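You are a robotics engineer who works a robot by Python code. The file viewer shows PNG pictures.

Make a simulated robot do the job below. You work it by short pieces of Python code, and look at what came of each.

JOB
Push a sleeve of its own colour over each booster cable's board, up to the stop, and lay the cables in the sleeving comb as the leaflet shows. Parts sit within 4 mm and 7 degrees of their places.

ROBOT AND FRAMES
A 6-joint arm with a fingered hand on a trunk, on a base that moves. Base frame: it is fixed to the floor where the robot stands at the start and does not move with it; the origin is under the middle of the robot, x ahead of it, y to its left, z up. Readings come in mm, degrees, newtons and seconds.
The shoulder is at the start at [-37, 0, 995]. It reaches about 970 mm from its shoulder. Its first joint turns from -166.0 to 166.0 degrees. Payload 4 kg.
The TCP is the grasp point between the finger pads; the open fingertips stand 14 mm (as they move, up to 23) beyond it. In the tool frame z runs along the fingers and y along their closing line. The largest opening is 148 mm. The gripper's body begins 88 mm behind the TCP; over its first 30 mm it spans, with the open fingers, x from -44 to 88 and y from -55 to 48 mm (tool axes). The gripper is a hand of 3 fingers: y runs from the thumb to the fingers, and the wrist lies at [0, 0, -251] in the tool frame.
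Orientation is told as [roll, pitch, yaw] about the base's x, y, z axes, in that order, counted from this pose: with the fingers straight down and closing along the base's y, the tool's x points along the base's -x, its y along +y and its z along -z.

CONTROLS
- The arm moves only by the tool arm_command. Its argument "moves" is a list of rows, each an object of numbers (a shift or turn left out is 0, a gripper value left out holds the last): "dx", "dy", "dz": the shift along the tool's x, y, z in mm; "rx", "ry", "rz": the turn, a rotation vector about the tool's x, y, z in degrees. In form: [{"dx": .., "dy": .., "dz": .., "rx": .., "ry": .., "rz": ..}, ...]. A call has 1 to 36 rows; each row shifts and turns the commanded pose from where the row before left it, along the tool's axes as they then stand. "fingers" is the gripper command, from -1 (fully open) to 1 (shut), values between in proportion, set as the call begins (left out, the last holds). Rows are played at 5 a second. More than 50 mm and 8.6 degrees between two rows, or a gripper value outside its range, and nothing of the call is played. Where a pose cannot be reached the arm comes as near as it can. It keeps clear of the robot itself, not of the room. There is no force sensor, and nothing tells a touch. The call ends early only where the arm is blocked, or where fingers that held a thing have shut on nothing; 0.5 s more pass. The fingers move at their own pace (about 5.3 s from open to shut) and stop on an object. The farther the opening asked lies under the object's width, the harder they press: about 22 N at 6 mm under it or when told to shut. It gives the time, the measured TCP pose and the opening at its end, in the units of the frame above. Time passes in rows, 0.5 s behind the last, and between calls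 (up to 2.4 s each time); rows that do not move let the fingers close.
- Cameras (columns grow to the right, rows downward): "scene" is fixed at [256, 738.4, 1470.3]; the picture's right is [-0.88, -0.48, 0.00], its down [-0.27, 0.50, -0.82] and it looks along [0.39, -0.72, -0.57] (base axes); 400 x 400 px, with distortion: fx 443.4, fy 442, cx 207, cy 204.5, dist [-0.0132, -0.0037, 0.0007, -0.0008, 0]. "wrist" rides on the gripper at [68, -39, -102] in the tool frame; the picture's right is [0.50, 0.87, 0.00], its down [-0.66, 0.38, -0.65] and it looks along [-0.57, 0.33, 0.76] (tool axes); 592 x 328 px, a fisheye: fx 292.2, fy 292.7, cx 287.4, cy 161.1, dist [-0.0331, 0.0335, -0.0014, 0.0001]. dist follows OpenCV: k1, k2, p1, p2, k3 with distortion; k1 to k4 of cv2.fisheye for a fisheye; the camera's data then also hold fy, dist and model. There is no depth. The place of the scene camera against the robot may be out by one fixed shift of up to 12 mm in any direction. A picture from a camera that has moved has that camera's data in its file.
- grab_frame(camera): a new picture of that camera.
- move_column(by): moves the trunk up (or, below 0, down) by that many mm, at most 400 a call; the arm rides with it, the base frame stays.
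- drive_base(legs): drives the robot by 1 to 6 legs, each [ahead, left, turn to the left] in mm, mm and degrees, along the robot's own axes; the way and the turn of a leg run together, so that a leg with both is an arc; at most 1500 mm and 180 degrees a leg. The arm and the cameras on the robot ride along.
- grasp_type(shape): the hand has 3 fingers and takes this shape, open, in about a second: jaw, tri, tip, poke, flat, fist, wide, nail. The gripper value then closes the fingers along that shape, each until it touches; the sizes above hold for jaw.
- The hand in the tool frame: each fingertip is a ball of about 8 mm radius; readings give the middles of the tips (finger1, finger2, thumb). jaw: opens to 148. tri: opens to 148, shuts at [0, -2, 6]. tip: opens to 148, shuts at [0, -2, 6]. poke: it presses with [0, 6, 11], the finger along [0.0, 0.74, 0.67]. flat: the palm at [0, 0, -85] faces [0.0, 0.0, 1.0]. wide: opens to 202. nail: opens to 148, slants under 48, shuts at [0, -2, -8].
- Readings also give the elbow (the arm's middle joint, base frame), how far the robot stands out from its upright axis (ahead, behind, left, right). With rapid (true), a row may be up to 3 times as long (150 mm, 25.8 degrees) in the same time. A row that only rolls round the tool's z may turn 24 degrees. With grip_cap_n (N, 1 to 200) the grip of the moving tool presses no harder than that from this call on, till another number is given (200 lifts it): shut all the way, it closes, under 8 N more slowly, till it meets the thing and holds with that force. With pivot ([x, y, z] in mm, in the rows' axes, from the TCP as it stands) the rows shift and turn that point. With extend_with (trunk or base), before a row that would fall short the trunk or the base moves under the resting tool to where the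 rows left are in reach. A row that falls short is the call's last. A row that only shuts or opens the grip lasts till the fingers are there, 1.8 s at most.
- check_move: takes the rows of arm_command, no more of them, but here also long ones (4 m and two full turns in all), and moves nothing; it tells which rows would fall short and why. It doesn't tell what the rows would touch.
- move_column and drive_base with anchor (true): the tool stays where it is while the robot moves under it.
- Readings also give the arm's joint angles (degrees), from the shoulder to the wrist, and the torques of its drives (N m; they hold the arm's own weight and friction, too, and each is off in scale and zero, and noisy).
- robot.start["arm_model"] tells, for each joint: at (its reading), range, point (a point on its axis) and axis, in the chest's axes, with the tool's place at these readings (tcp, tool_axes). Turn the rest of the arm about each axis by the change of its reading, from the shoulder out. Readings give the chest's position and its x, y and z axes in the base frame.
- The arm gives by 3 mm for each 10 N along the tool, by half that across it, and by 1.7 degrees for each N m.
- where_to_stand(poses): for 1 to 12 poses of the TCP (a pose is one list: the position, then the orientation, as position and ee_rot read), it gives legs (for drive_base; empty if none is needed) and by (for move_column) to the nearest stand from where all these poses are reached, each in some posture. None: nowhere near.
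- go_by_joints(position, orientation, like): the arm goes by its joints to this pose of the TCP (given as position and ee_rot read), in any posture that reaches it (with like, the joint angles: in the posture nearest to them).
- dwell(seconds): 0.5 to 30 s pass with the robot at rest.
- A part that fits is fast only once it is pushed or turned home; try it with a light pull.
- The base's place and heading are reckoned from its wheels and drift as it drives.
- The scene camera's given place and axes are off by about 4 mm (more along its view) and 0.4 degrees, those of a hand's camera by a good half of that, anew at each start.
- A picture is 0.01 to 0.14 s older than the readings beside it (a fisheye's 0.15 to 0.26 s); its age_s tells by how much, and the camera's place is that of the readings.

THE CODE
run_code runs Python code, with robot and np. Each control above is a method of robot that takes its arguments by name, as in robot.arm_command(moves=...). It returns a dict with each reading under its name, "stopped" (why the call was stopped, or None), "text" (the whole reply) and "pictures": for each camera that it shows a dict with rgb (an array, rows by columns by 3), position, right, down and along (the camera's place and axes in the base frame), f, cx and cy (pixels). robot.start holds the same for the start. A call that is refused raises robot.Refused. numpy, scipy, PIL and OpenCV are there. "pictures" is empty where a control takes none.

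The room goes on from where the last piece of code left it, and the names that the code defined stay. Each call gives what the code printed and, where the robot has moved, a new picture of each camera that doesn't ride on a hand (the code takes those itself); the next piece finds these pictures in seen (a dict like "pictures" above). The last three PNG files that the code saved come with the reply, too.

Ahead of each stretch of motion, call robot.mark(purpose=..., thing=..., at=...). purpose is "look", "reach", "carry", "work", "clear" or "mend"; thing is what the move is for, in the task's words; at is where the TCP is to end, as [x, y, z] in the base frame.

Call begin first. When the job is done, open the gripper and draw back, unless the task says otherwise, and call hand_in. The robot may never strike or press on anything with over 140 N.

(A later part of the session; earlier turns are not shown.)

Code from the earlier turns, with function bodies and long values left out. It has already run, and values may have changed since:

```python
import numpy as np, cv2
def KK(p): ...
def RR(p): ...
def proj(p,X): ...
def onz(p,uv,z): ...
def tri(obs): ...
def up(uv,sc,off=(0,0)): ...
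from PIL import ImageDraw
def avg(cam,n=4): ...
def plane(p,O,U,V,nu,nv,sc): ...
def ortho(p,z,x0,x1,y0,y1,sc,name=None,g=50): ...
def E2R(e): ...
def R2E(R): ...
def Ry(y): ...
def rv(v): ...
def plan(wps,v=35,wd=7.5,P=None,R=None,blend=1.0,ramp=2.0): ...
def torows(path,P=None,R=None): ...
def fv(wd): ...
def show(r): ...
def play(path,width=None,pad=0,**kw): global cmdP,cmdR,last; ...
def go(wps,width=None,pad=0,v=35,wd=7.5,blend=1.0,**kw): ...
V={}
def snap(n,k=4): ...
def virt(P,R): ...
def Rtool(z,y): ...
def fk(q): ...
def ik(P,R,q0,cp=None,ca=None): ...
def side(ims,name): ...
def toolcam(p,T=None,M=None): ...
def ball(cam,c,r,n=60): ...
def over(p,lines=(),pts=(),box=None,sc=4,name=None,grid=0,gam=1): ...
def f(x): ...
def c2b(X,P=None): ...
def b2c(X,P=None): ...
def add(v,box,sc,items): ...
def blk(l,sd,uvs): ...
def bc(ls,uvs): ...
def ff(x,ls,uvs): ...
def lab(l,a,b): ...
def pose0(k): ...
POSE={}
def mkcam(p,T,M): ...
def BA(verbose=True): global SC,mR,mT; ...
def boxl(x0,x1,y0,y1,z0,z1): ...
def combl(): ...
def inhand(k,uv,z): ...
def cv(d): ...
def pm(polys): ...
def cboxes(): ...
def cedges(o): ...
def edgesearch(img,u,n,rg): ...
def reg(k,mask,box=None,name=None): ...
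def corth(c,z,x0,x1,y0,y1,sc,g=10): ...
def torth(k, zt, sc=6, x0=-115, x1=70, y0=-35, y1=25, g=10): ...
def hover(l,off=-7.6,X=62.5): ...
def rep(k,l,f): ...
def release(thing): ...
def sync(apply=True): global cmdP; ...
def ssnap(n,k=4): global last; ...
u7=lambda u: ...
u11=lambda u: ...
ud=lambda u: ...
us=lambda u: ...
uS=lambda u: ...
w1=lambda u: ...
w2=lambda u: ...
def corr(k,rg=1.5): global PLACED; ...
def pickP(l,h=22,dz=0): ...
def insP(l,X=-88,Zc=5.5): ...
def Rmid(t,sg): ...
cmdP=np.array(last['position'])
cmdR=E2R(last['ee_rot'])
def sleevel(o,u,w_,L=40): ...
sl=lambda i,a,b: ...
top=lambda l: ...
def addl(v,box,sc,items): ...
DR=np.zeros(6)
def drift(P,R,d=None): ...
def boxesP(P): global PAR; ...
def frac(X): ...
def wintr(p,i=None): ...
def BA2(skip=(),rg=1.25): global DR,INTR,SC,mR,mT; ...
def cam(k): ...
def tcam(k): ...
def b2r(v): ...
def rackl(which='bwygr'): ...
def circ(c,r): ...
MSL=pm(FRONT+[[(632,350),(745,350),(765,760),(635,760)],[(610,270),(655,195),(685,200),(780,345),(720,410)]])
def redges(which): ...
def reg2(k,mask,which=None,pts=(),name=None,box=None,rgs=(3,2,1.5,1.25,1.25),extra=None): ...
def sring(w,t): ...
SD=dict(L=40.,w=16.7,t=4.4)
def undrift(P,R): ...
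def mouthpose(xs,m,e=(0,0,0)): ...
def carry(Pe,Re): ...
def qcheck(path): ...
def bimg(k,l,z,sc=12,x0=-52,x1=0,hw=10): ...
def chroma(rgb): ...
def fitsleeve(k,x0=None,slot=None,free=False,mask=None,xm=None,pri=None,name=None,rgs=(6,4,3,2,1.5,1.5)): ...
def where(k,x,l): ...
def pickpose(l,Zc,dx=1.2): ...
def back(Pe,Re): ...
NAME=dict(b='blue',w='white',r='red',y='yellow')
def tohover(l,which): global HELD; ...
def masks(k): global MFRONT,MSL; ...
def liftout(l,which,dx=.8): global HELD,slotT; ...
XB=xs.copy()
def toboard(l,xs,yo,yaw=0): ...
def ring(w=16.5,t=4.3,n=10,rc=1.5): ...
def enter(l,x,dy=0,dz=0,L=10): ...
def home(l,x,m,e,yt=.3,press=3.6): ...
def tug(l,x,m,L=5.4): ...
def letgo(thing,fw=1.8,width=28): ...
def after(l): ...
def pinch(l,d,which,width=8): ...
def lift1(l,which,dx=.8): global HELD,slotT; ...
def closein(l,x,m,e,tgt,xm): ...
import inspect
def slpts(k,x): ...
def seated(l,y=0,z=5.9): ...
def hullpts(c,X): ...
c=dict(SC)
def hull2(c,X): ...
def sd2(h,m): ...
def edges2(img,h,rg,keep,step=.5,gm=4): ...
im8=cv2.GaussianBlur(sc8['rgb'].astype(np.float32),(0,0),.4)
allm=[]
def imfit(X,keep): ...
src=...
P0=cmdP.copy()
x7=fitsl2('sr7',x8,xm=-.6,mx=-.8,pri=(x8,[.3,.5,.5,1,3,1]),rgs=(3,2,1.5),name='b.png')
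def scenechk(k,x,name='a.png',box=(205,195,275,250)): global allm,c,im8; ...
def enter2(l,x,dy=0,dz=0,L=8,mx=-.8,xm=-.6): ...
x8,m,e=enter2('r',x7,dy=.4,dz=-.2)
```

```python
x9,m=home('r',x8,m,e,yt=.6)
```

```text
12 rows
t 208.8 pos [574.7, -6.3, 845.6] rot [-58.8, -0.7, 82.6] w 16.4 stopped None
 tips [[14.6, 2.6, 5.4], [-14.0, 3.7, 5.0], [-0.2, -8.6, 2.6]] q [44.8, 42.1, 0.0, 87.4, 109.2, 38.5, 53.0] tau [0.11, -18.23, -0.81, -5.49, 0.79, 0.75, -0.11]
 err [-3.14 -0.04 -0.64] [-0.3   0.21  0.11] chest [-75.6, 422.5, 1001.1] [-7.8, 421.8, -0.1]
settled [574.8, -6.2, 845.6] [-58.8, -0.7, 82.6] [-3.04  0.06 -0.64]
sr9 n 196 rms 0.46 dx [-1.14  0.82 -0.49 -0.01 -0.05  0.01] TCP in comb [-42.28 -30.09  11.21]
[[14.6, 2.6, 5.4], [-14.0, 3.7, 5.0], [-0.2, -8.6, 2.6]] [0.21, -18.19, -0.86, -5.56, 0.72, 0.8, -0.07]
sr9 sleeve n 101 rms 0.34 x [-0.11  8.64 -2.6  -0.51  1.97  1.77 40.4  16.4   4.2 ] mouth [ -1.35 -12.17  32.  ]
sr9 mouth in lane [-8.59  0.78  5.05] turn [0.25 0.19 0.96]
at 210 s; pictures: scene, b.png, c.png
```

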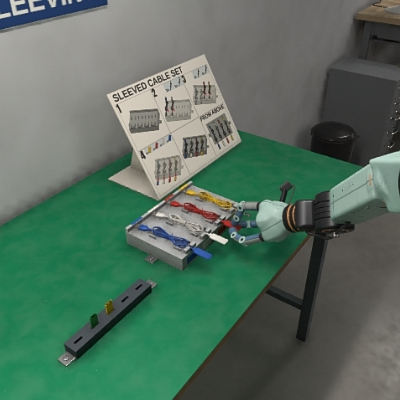

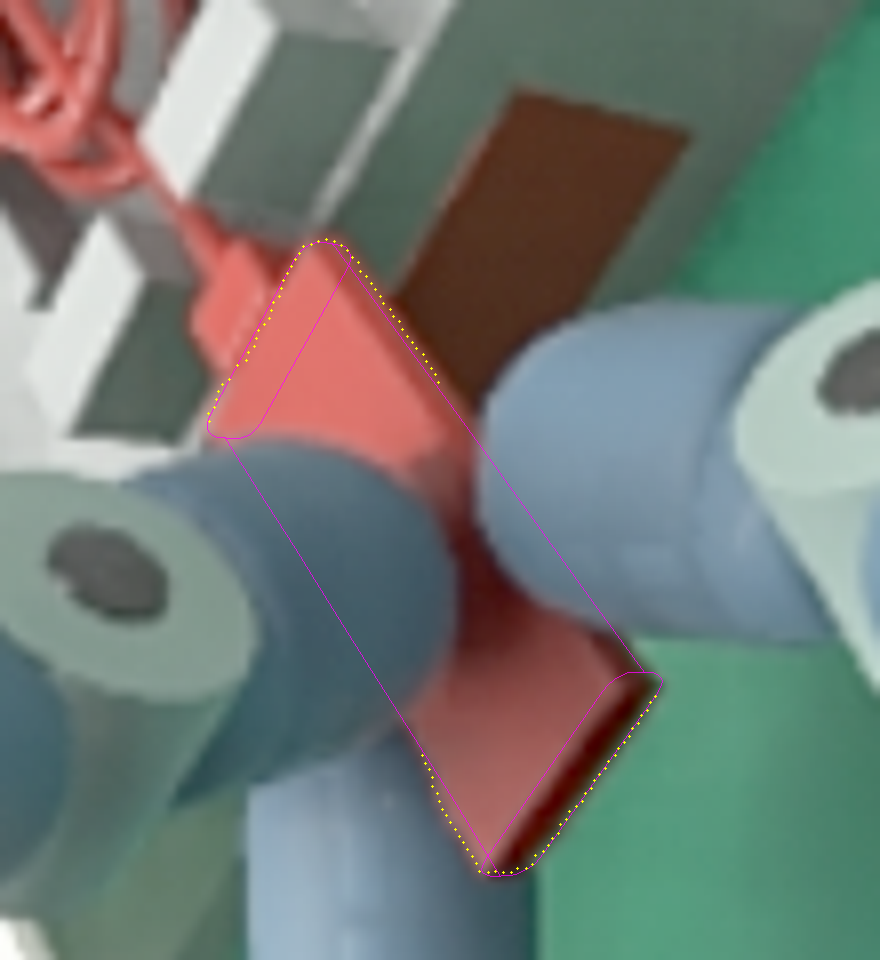

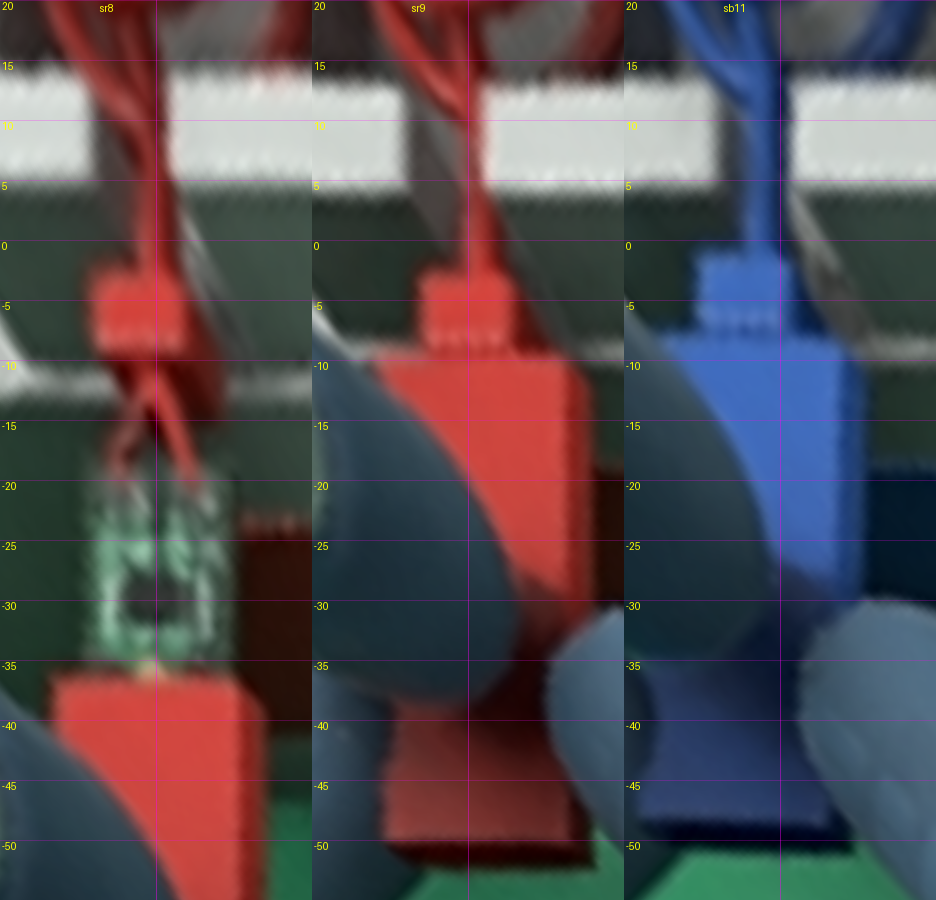

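```python
m=tug('r',x9,m,L=6.2)
```

```text
4 rows
t 213.1 pos [571.5, -5.1, 845.2] rot [-59.0, -0.7, 82.7] w 16.4 stopped None
 tips [[14.6, 2.6, 5.4], [-13.4, 2.8, 5.4], [-0.2, -8.6, 2.6]] q [45.0, 41.8, 0.0, 88.3, 109.8, 38.9, 52.1] tau [2.3, -16.81, -0.7, -4.11, 0.4, 0.36, -0.08]
 err [-0.14  0.84 -1.03] [-0.32  0.01  0.21] chest [-74.7, 422.4, 1000.3] [-7.6, 421.8, -0.1]
settled [571.3, -5.2, 845.1] [-59.0, -0.7, 82.7] [-0.34  0.74 -1.13]
sr10 n 181 rms 0.44 dx [-0.73  0.6  -0.08  0.01 -0.01 -0.  ] TCP in comb [-45.61 -29.8   10.88]
sr10 sleeve n 102 rms 0.37 x [ 0.    7.01 -1.29 -0.36  2.72  2.04 40.4  16.4   4.2 ] mouth [ -1.43 -13.35  33.58]
sr10 mouth in lane [-9.94  1.13  4.98] turn [0.4  0.81 1.24]
at 215 s; pictures: scene, c.png
```

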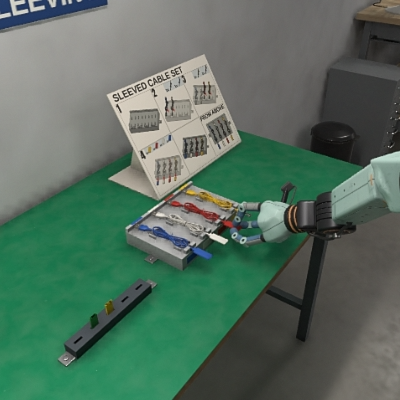

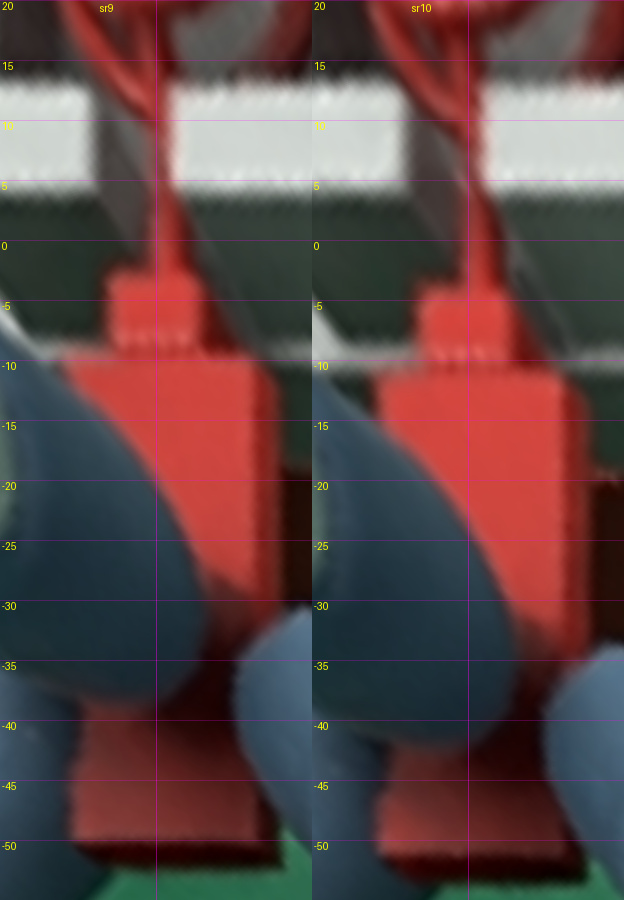

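```python
V['sr10a']=V['sr10'];POSE['sr10a']=POSE['sr10']
P0=cmdP.copy();play([(P0+b2r([-1,-.2,.2]),cmdR),(P0+b2r([-1.8,-.4,.3]),cmdR)])
ssnap('sr10');reg2('sr10',MSL);x_=fitsleeve('sr10',x8,pri=(x8,[.3,1,1,1,3,1]),rgs=(3,2,1.5));m,e=where('sr10',x_,'r')
side([bimg(q,l,8,x0=-30,x1=20,hw=11,sc=12) for q,l in(('sr9','r'),('sr10a','r'),('sr10','r'),('sw10','w'),('sb13','b'))],'c.png')
```

```text
2 rows
t 217.2 pos [569.6, -5.5, 845.8] rot [-59.0, -0.7, 82.7] w 16.4 stopped None
 tips [[14.6, 2.6, 5.4], [-13.4, 2.8, 5.4], [-0.2, -8.6, 2.6]] q [45.1, 41.7, 0.0, 88.4, 109.7, 39.1, 52.1] tau [2.5, -17.06, -0.66, -4.11, 0.38, 0.39, -0.12]
 err [-0.21  0.64 -0.73] [-0.32  0.01  0.21] chest [-74.7, 422.4, 1000.3] [-7.7, 421.8, -0.1]
settled [569.5, -5.5, 845.8] [-59.0, -0.7, 82.7] [-0.31  0.64 -0.73]
sr10 n 184 rms 0.46 dx [-1.07  0.81 -0.42  0.01 -0.03  0.01] TCP in comb [-47.09 -30.76  11.12]
sr10 sleeve n 103 rms 0.32 x [ 0.01  6.98 -1.34 -0.71  2.73  2.06 40.4  16.4   4.2 ] mouth [ -1.43 -13.36  33.53]
sr10 mouth in lane [-11.47   0.16   5.22] turn [0.01 0.87 1.24]
at 218 s; pictures: scene, c.png
```

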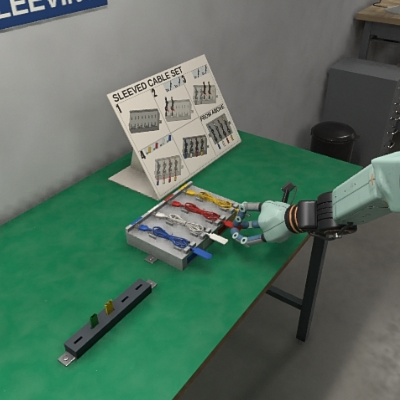

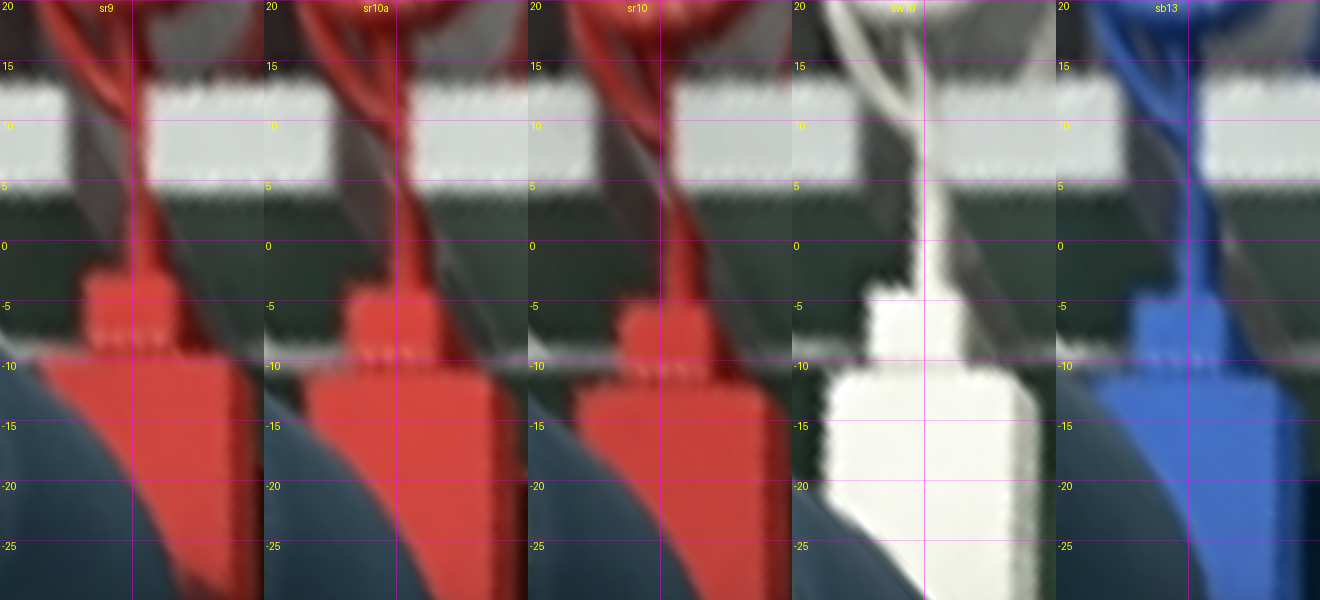

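```python
letgo('red sleeve',2.4);after('r')
side([bimg(k,'y',6,x0=-55) for k in('y6','sr11')]+[bimg('sr6','r',6,x0=-55),bimg('sw7','w',6,x0=-55)],'b.png')
```

```text
10 rows
t 221.1 pos [548.3, -3.2, 871.7] rot [-59.0, -0.7, 82.7] w 27.3 stopped None
 tips [[20.0, 10.7, 6.1], [-18.7, 11.5, 5.9], [0.6, -22.7, 5.7]] q [46.9, 37.4, 0.0, 92.8, 108.1, 40.3, 52.8] tau [1.84, -15.94, -0.65, -4.36, 0.37, 0.32, -0.05]
 err [0.38 0.44 1.2 ] [-0.32  0.01  0.21] chest [-74.7, 422.4, 1000.3] [-7.7, 421.8, -0.1]
settled [548.9, -3.7, 871.0] [-59.0, -0.7, 82.7] [ 0.98 -0.06  0.5 ]
sr11 n 146 rms 0.45 dx [-0.65  0.87 -0.85  0.01  0.    0.01] TCP in comb [-68.25 -30.48  35.89]
at 222 s; pictures: scene, w.png, c.png, b.png
```

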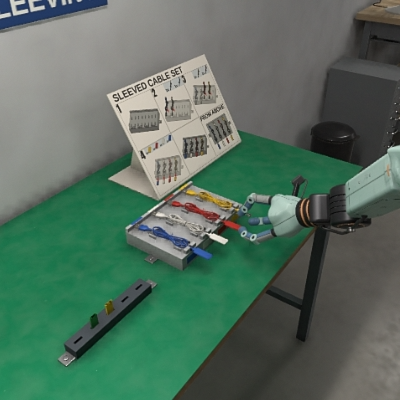

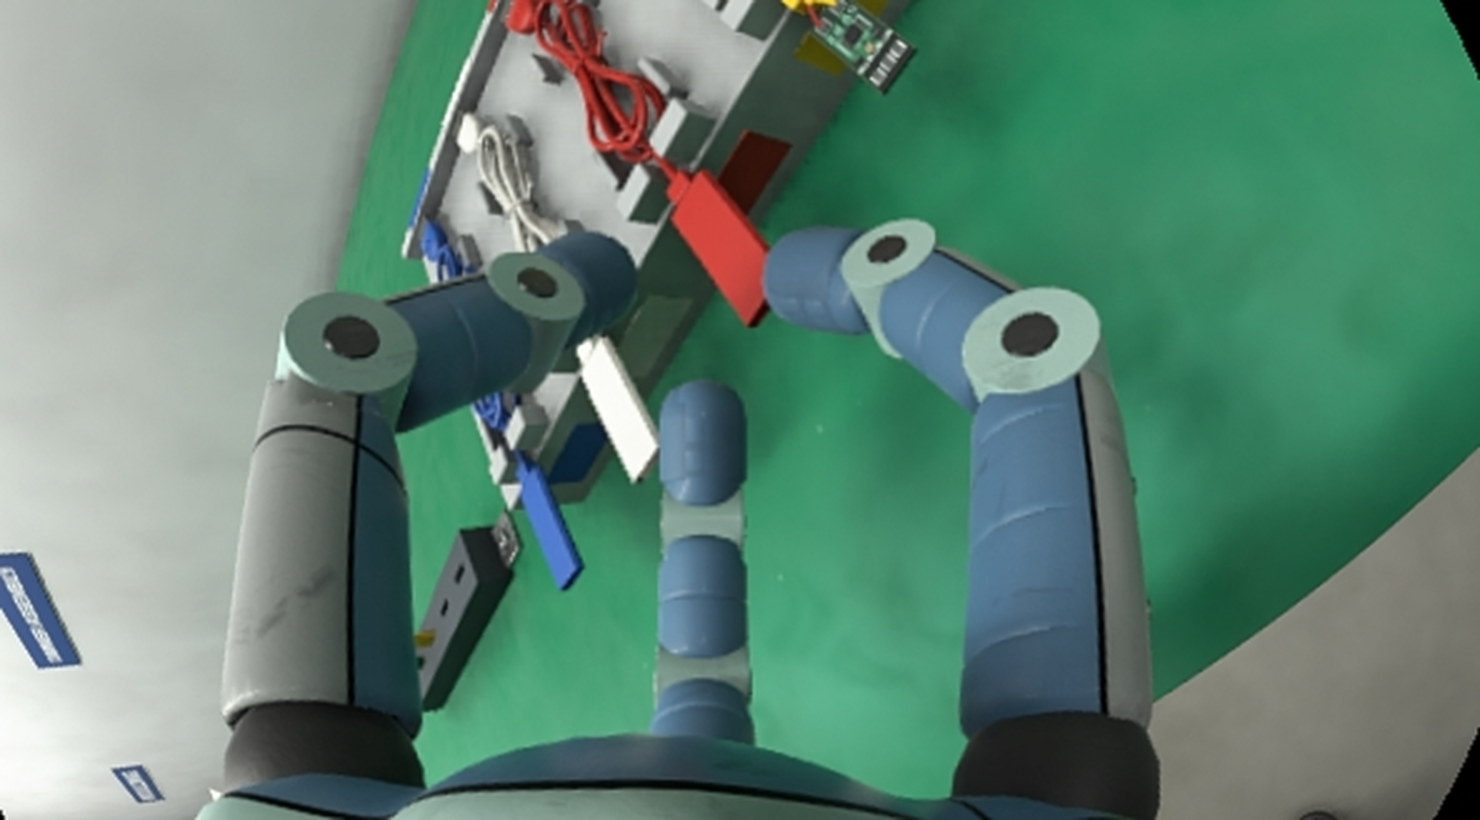

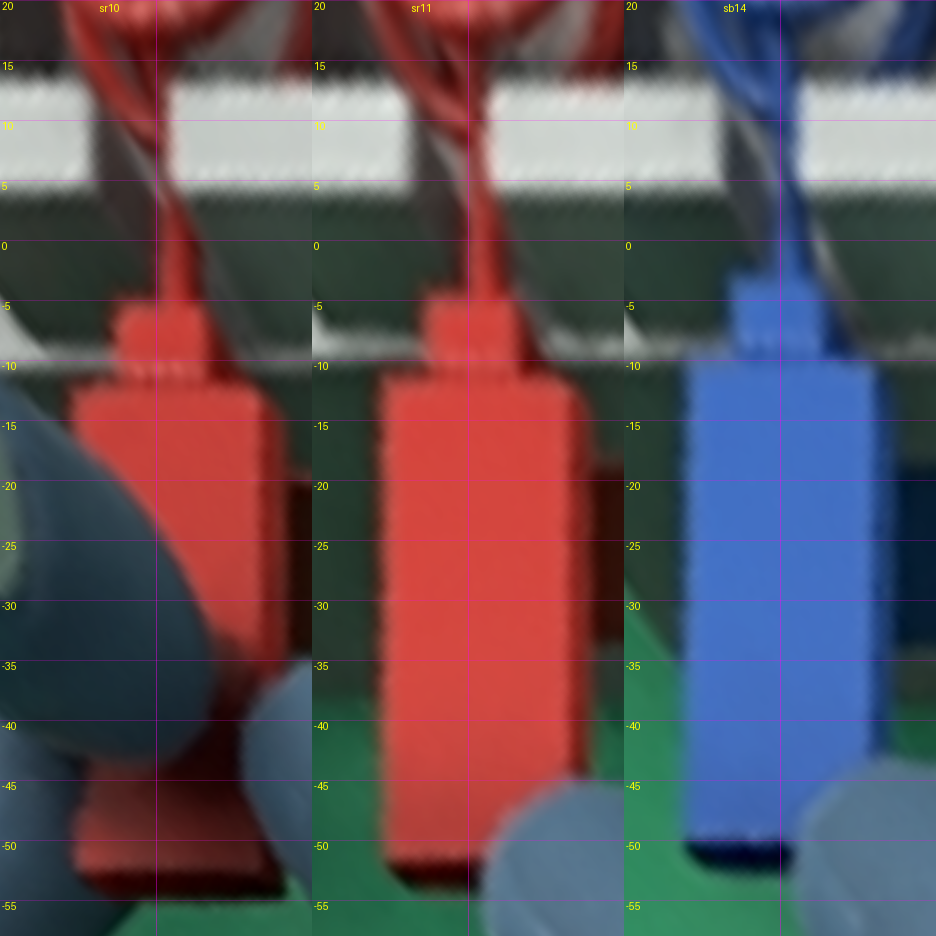

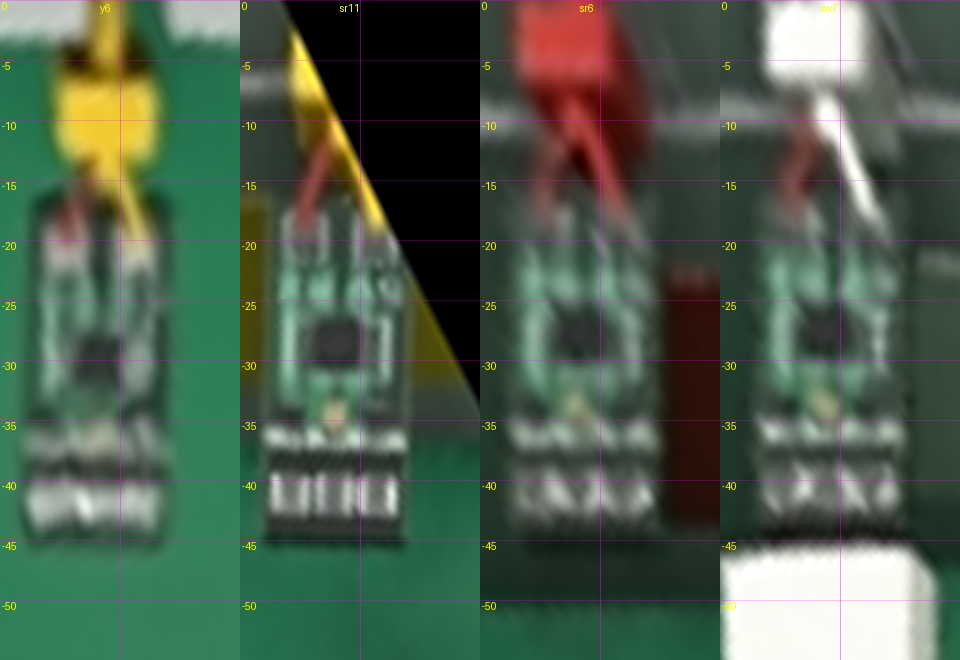

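```python
d=tohover('y','yg')
```

```text
sync [ 0.06  0.55 -0.59]
q min [ 8.2 24.4  0.  81.8  6.7 17.2 -7.5  0. ] max [ 46.5  36.8   0.   98.1 107.5  39.9  50.7   0. ] step [1.9 1.5 0.  1.5 7.9 1.9 5.5 0. ]
28 rows
t 227.6 pos [675.1, 323.8, 858.5] rot [32.9, 0.1, -96.7] w 25.3 stopped None
 tips [[17.7, 10.3, 5.6], [-18.3, 9.7, 6.0], [0.1, -21.0, 6.3]] q [8.2, 32.5, 0.0, 81.7, 6.4, 21.6, -6.5] tau [0.19, -17.05, -0.8, -4.99, 0.01, -0.39, 0.04]
 err [ 0.96 -0.73 -1.28] [ 0.13  0.15 -0.44] chest [-74.7, 422.4, 1000.3] [-7.7, 421.8, -0.1]
settled [675.3, 324.0, 858.8] [32.9, 0.1, -96.2] [ 1.16 -0.53 -0.98]
sy1 n 121 rms 0.31 dx [-0.56  0.13 -0.81 -0.17 -0.    0.02] TCP in comb [ 21.   308.36  24.36]
to go [ -0.39   0.28 -15.43]
at 228 s; pictures: scene, a.png
```

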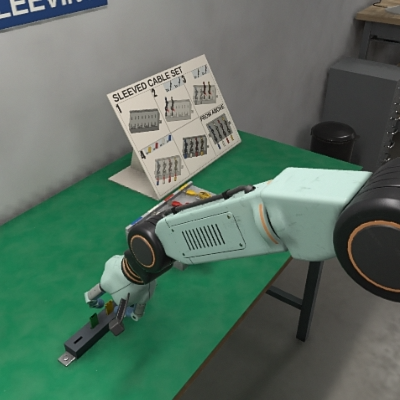

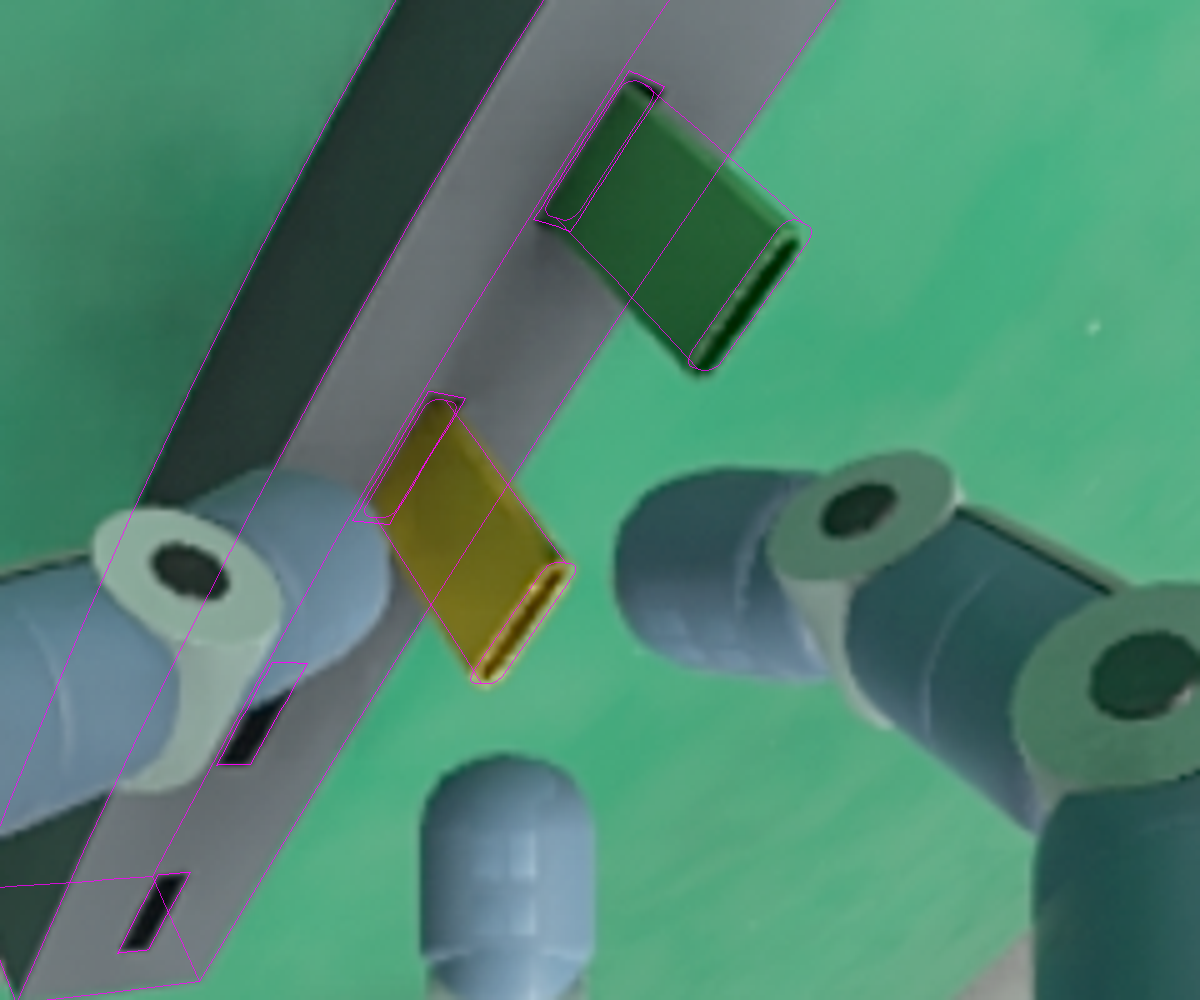

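```python
pinch('y',d+[-.3,0,0],'yg')
```

```text
4 rows
t 229.1 pos [673.0, 324.4, 843.9] rot [33.0, 0.2, -96.2] w 25.3 stopped None
 tips [[17.7, 10.3, 5.6], [-18.3, 9.7, 6.0], [0.1, -21.0, 6.3]] q [8.2, 33.6, 0.0, 82.4, 7.4, 19.9, -7.7] tau [-0.03, -17.44, -0.8, -4.61, 0.02, -0.43, 0.03]
 err [-0.5  -0.47 -0.45] [0.21 0.04 0.06] chest [-74.7, 422.4, 1000.3] [-7.7, 421.8, -0.1]
sy2 n 121 rms 0.31 dx [ 0.87 -0.2   0.8  -0.06  0.    0.01] TCP in comb [ 20.71 307.99  11.  ]
pinch off [ 1.3  -0.65  2.07]
1 rows
t 234.3 pos [674.5, 324.7, 845.2] rot [33.0, 0.2, -96.2] w 16.9 stopped None
 tips [[14.4, 6.3, 5.1], [-13.3, 6.0, 5.6], [0.1, -8.1, 1.6]] q [8.2, 33.6, 0.0, 82.3, 7.4, 20.0, -7.7] tau [0.17, -15.96, -0.71, -3.81, 0.09, 0.03, 0.01]
 err [ 1.   -0.17  0.85] [0.21 0.04 0.06] chest [-74.6, 422.3, 1000.3] [-7.7, 421.8, -0.1]
settled [674.5, 324.7, 845.2] [33.0, 0.2, -96.2] [ 1.   -0.17  0.85]
[[14.4, 6.3, 5.1], [-13.3, 6.0, 5.6], [0.1, -8.1, 1.6]] 16.9
at 236 s; pictures: scene, a.png
```

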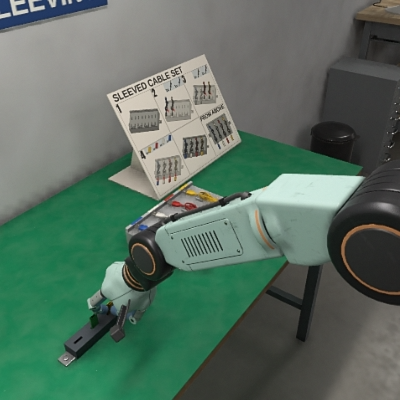

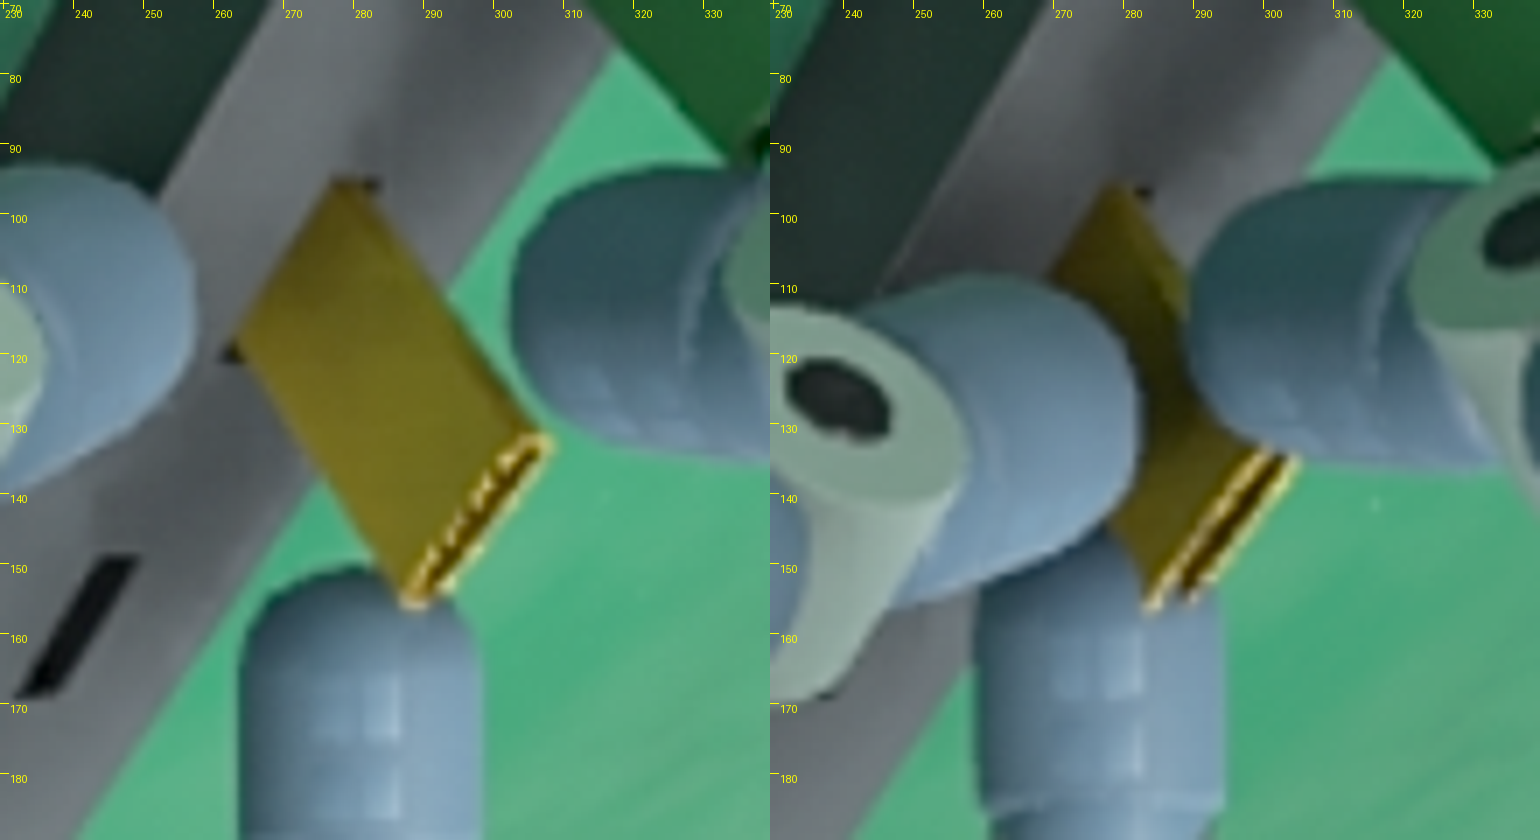

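```python
lift1('y','g',.5)
side([over(cam(q),box=(230,70,340,190),sc=4,grid=10,gam=.7) for q in('sb4','sw4','sr4','sy4')],'b.png')
```

```text
3 rows
t 236.8 pos [674.4, 323.9, 850.9] rot [32.9, 0.0, -96.2] w 17.0 stopped None
 tips [[14.0, 4.5, 5.0], [-14.1, 5.6, 4.6], [0.1, -8.1, 1.6]] q [8.3, 33.1, 0.0, 82.1, 7.3, 20.7, -7.7] tau [0.32, -16.8, -0.73, -4.83, 0.1, -0.32, -0.05]
 err [ 0.41 -0.92 -0.45] [0.03 0.17 0.06] chest [-74.7, 422.4, 1000.3] [-7.8, 421.8, -0.1]
settled [675.1, 323.8, 851.6] [33.1, 0.2, -96.2] [ 1.11 -1.02  0.25]
sy4 n 140 rms 0.39 dx [-0.81  0.02 -0.66 -0.06  0.   -0.  ] TCP in comb [ 20.77 307.43  17.13]
slot [ 1.14 -7.97 30.13] [[13.6, 3.7, 4.1], [-14.4, 3.6, 4.0], [0.1, -8.1, 1.6]] 17.3 [0.48, -16.89, -0.8, -4.64, 0.06, -0.44, -0.03]
at 238 s; pictures: scene, a.png, b.png
```

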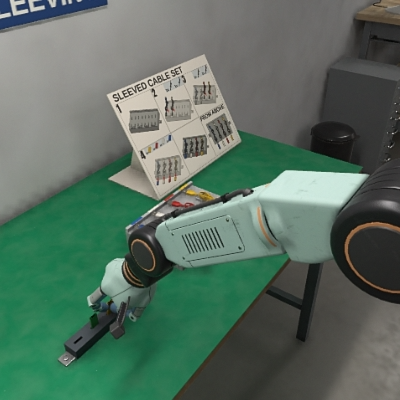

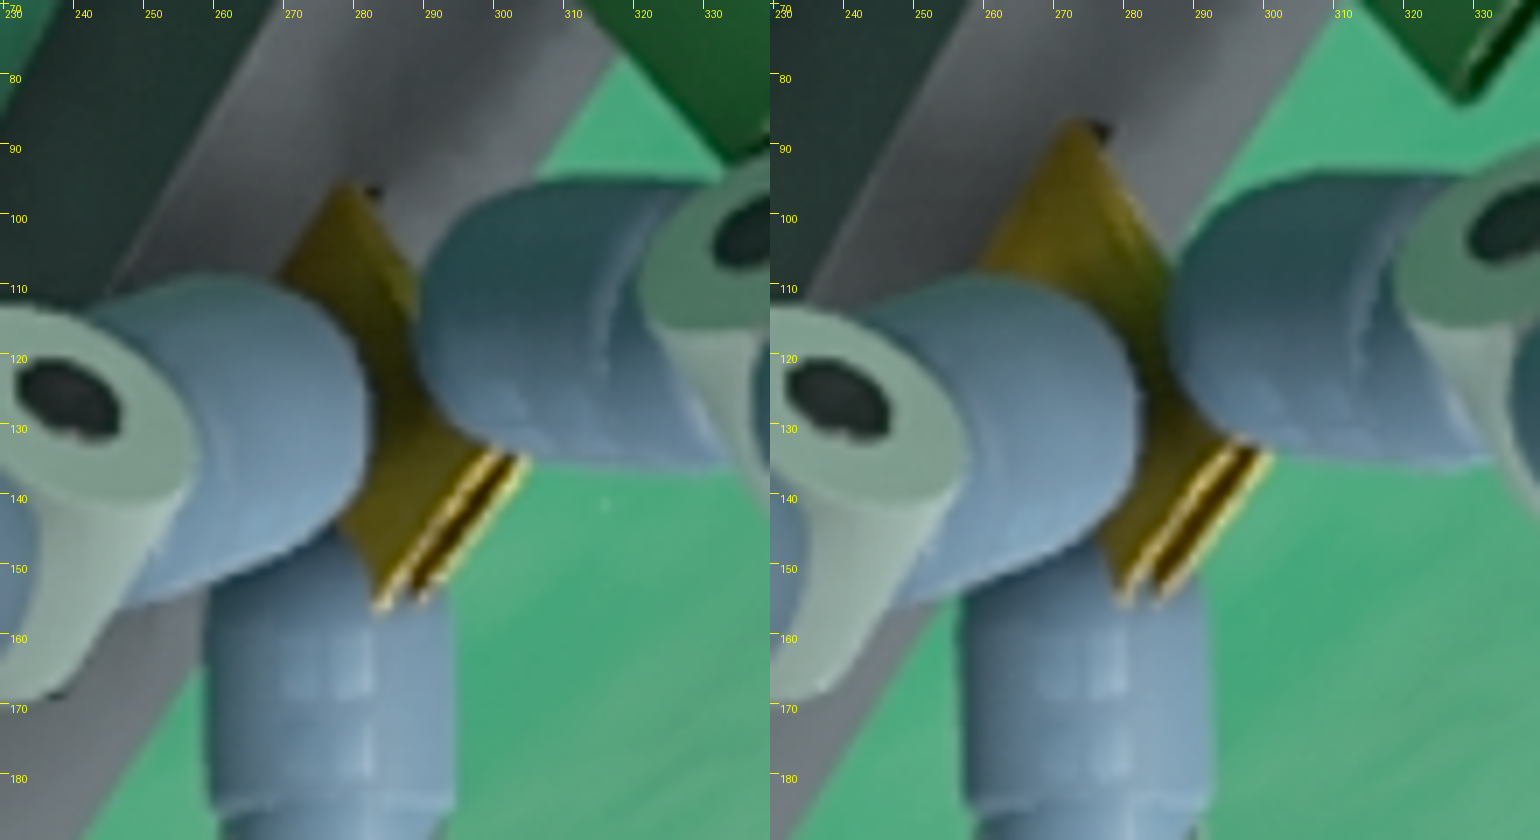

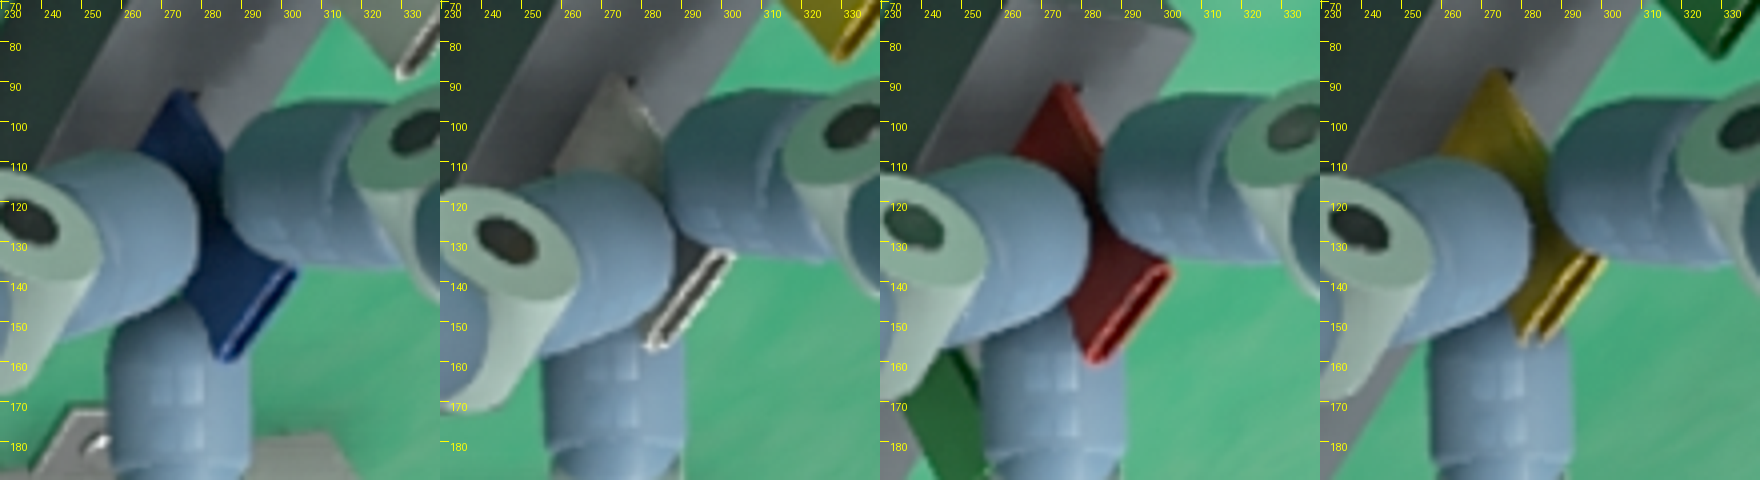

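```python
go([(cmdP+[0,0,23],cmdR)],v=8); snap('sy5'); masks('sy5')
x0=XB.copy(); x0[:3]+=[.5,-2.5,3]; x0[6:]=list(SD.values()); xs=fitsleeve('sy5',x0,xm=-.6,rgs=(4,3,2,1.5,1.5),name='b.png')
side([over(cam(q),box=(230,60,340,190),sc=5,grid=10,gam=.7) for q in('sy4','sy5','sr7')],'a.png')
```

```text
5 rows
t 241.4 pos [673.9, 325.1, 874.2] rot [33.1, 0.2, -96.2] w 17.3 stopped None
 tips [[13.6, 3.7, 4.1], [-14.4, 3.6, 4.0], [0.1, -8.1, 1.6]] q [8.3, 31.3, 0.0, 81.3, 6.6, 23.3, -6.8] tau [0.52, -16.39, -0.79, -4.78, 0.1, -0.41, -0.07]
 err [-0.09  0.28 -0.15] [ 0.2  -0.05  0.06] chest [-74.7, 422.4, 1000.3] [-7.7, 421.8, -0.1]
sy5 sleeve n 100 rms 0.27 x [-0.88  6.75  2.43 -0.62  1.95  0.31 40.4  16.4   4.2 ] mouth [ -1.09 -14.09  37.04]
at 242 s; pictures: scene, b.png, a.png
```

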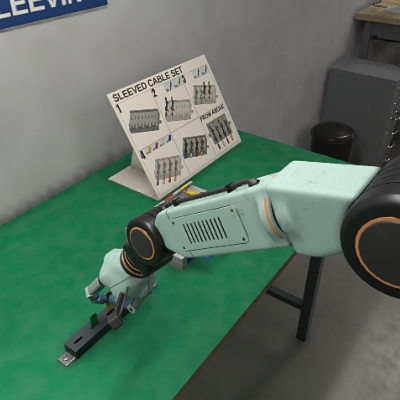

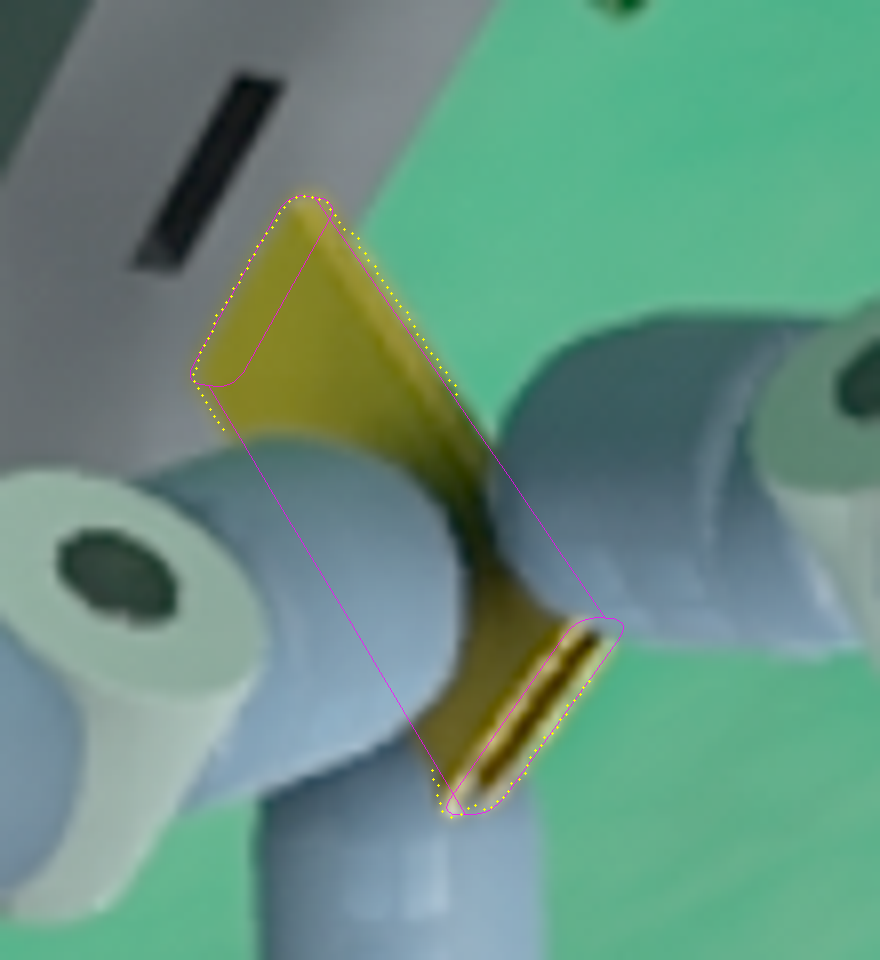

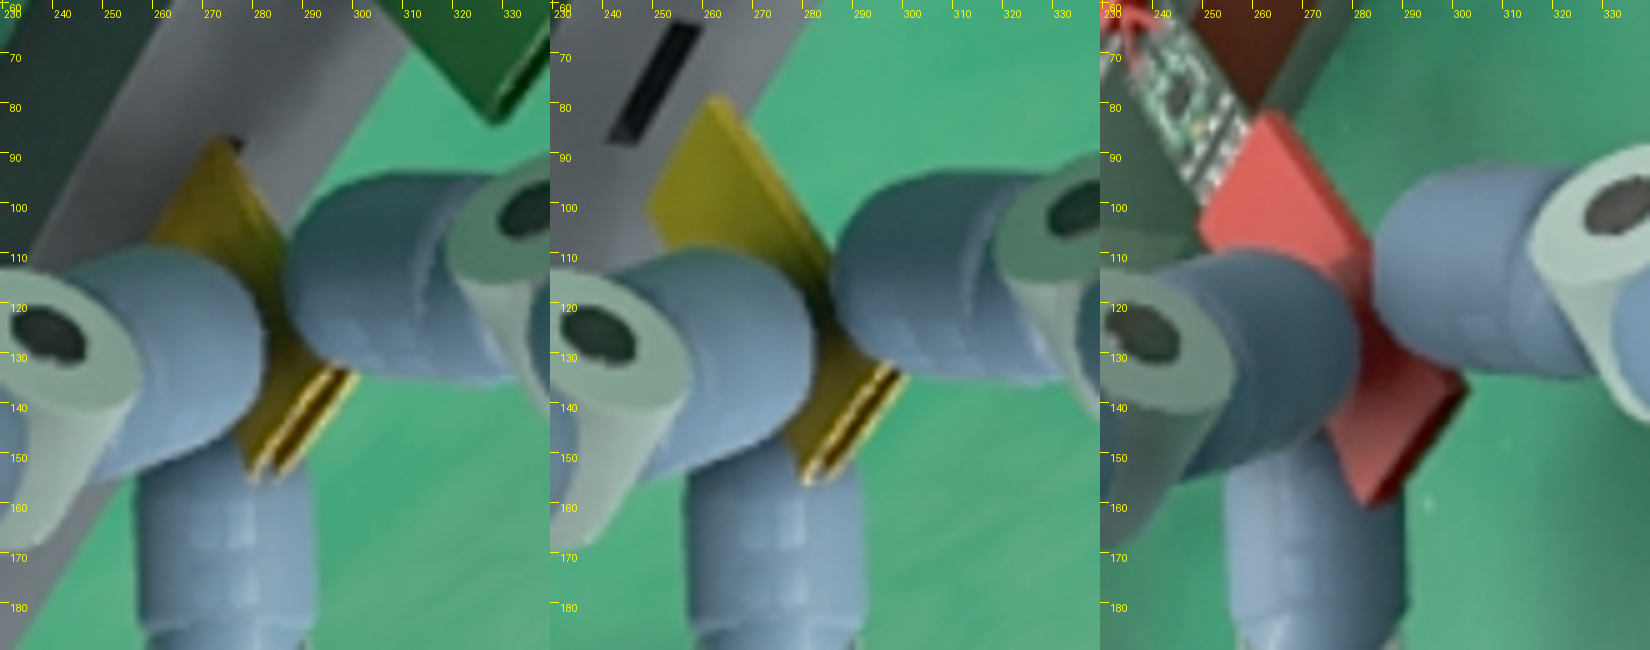

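```python
xs6,m,e=toboard('y',xs,2.1,yaw=-1.5)
x6=fitsleeve('sy6',xs,xm=-.6,rgs=(2,1.5,1.5),name='b.png');m,e=where('sy6',x6,'y')
scenechk('sy6',x6,box=(215,185,285,240))
side([bimg(k,'y',6,x0=-65) for k in('y6','sr11','sy6')]+[bimg('sr6','r',6,x0=-65),bimg('sw7','w',6,x0=-65)],'c.png')
```

```text
sync [ 0.17 -0.09 -0.16]
[510.35 -55.79 849.8 ] [-59.02  -0.62  81.89]
q min [  9.   23.8   0.   82.4   8.2  16.7 -11.2   0. ] max [ 52.7  41.9   0.  100.  105.1  44.5  52.5   0. ] step [2.2 1.5 0.  2.5 8.5 2.1 5.6 0. ]
28 rows
t 250.4 pos [509.8, -57.3, 850.5] rot [-58.9, -0.7, 81.9] w 17.3 stopped None
 tips [[13.6, 3.7, 4.1], [-14.4, 3.6, 4.0], [0.1, -8.1, 1.6]] q [52.9, 42.0, 0.0, 89.3, 104.7, 44.4, 52.8] tau [2.4, -16.84, -0.61, -4.13, 0.5, 0.37, -0.12]
 err [-0.55 -1.51  0.7 ] [0.1  0.11 0.01] chest [-74.7, 422.3, 1000.3] [-7.7, 421.8, -0.1]
settled [509.9, -57.0, 850.6] [-58.9, -0.6, 81.9] [-0.45 -1.21  0.8 ]
sy6 n 173 rms 0.51 dx [-2.23  0.72 -0.16  0.04 -0.05  0.01] TCP in comb [-100.79  -87.66   16.17]
sy6 sleeve n 96 rms 0.25 x [-1.19  6.61  3.14 -0.18  2.08  0.5  40.4  16.4   4.2 ] mouth [ -1.54 -14.15  37.8 ]
sy6 mouth in lane [-61.78   2.22   9.1 ] turn [-0.05  0.08 -1.22]
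sy6 mouth in lane [-61.09   2.65   8.76] turn [ 0.4   0.2  -1.03]
sy6 sleeve n 94 rms 0.2 x [-0.72  6.24  2.25 -0.02  2.6   0.78 40.4  16.4   4.2 ] mouth [ -1.26 -14.21  37.09]
sy6 mouth in lane [-61.67   2.39   9.18] turn [ 0.55  0.71 -0.74]
scene cross offset px 1.2783339010951091 (array([ 0.64, -1.12]), 31, np.float64(-0.10466447667429446), np.float64(0.13750374101970905))
at 254 s; pictures: scene, b.png, a.png, c.png
```

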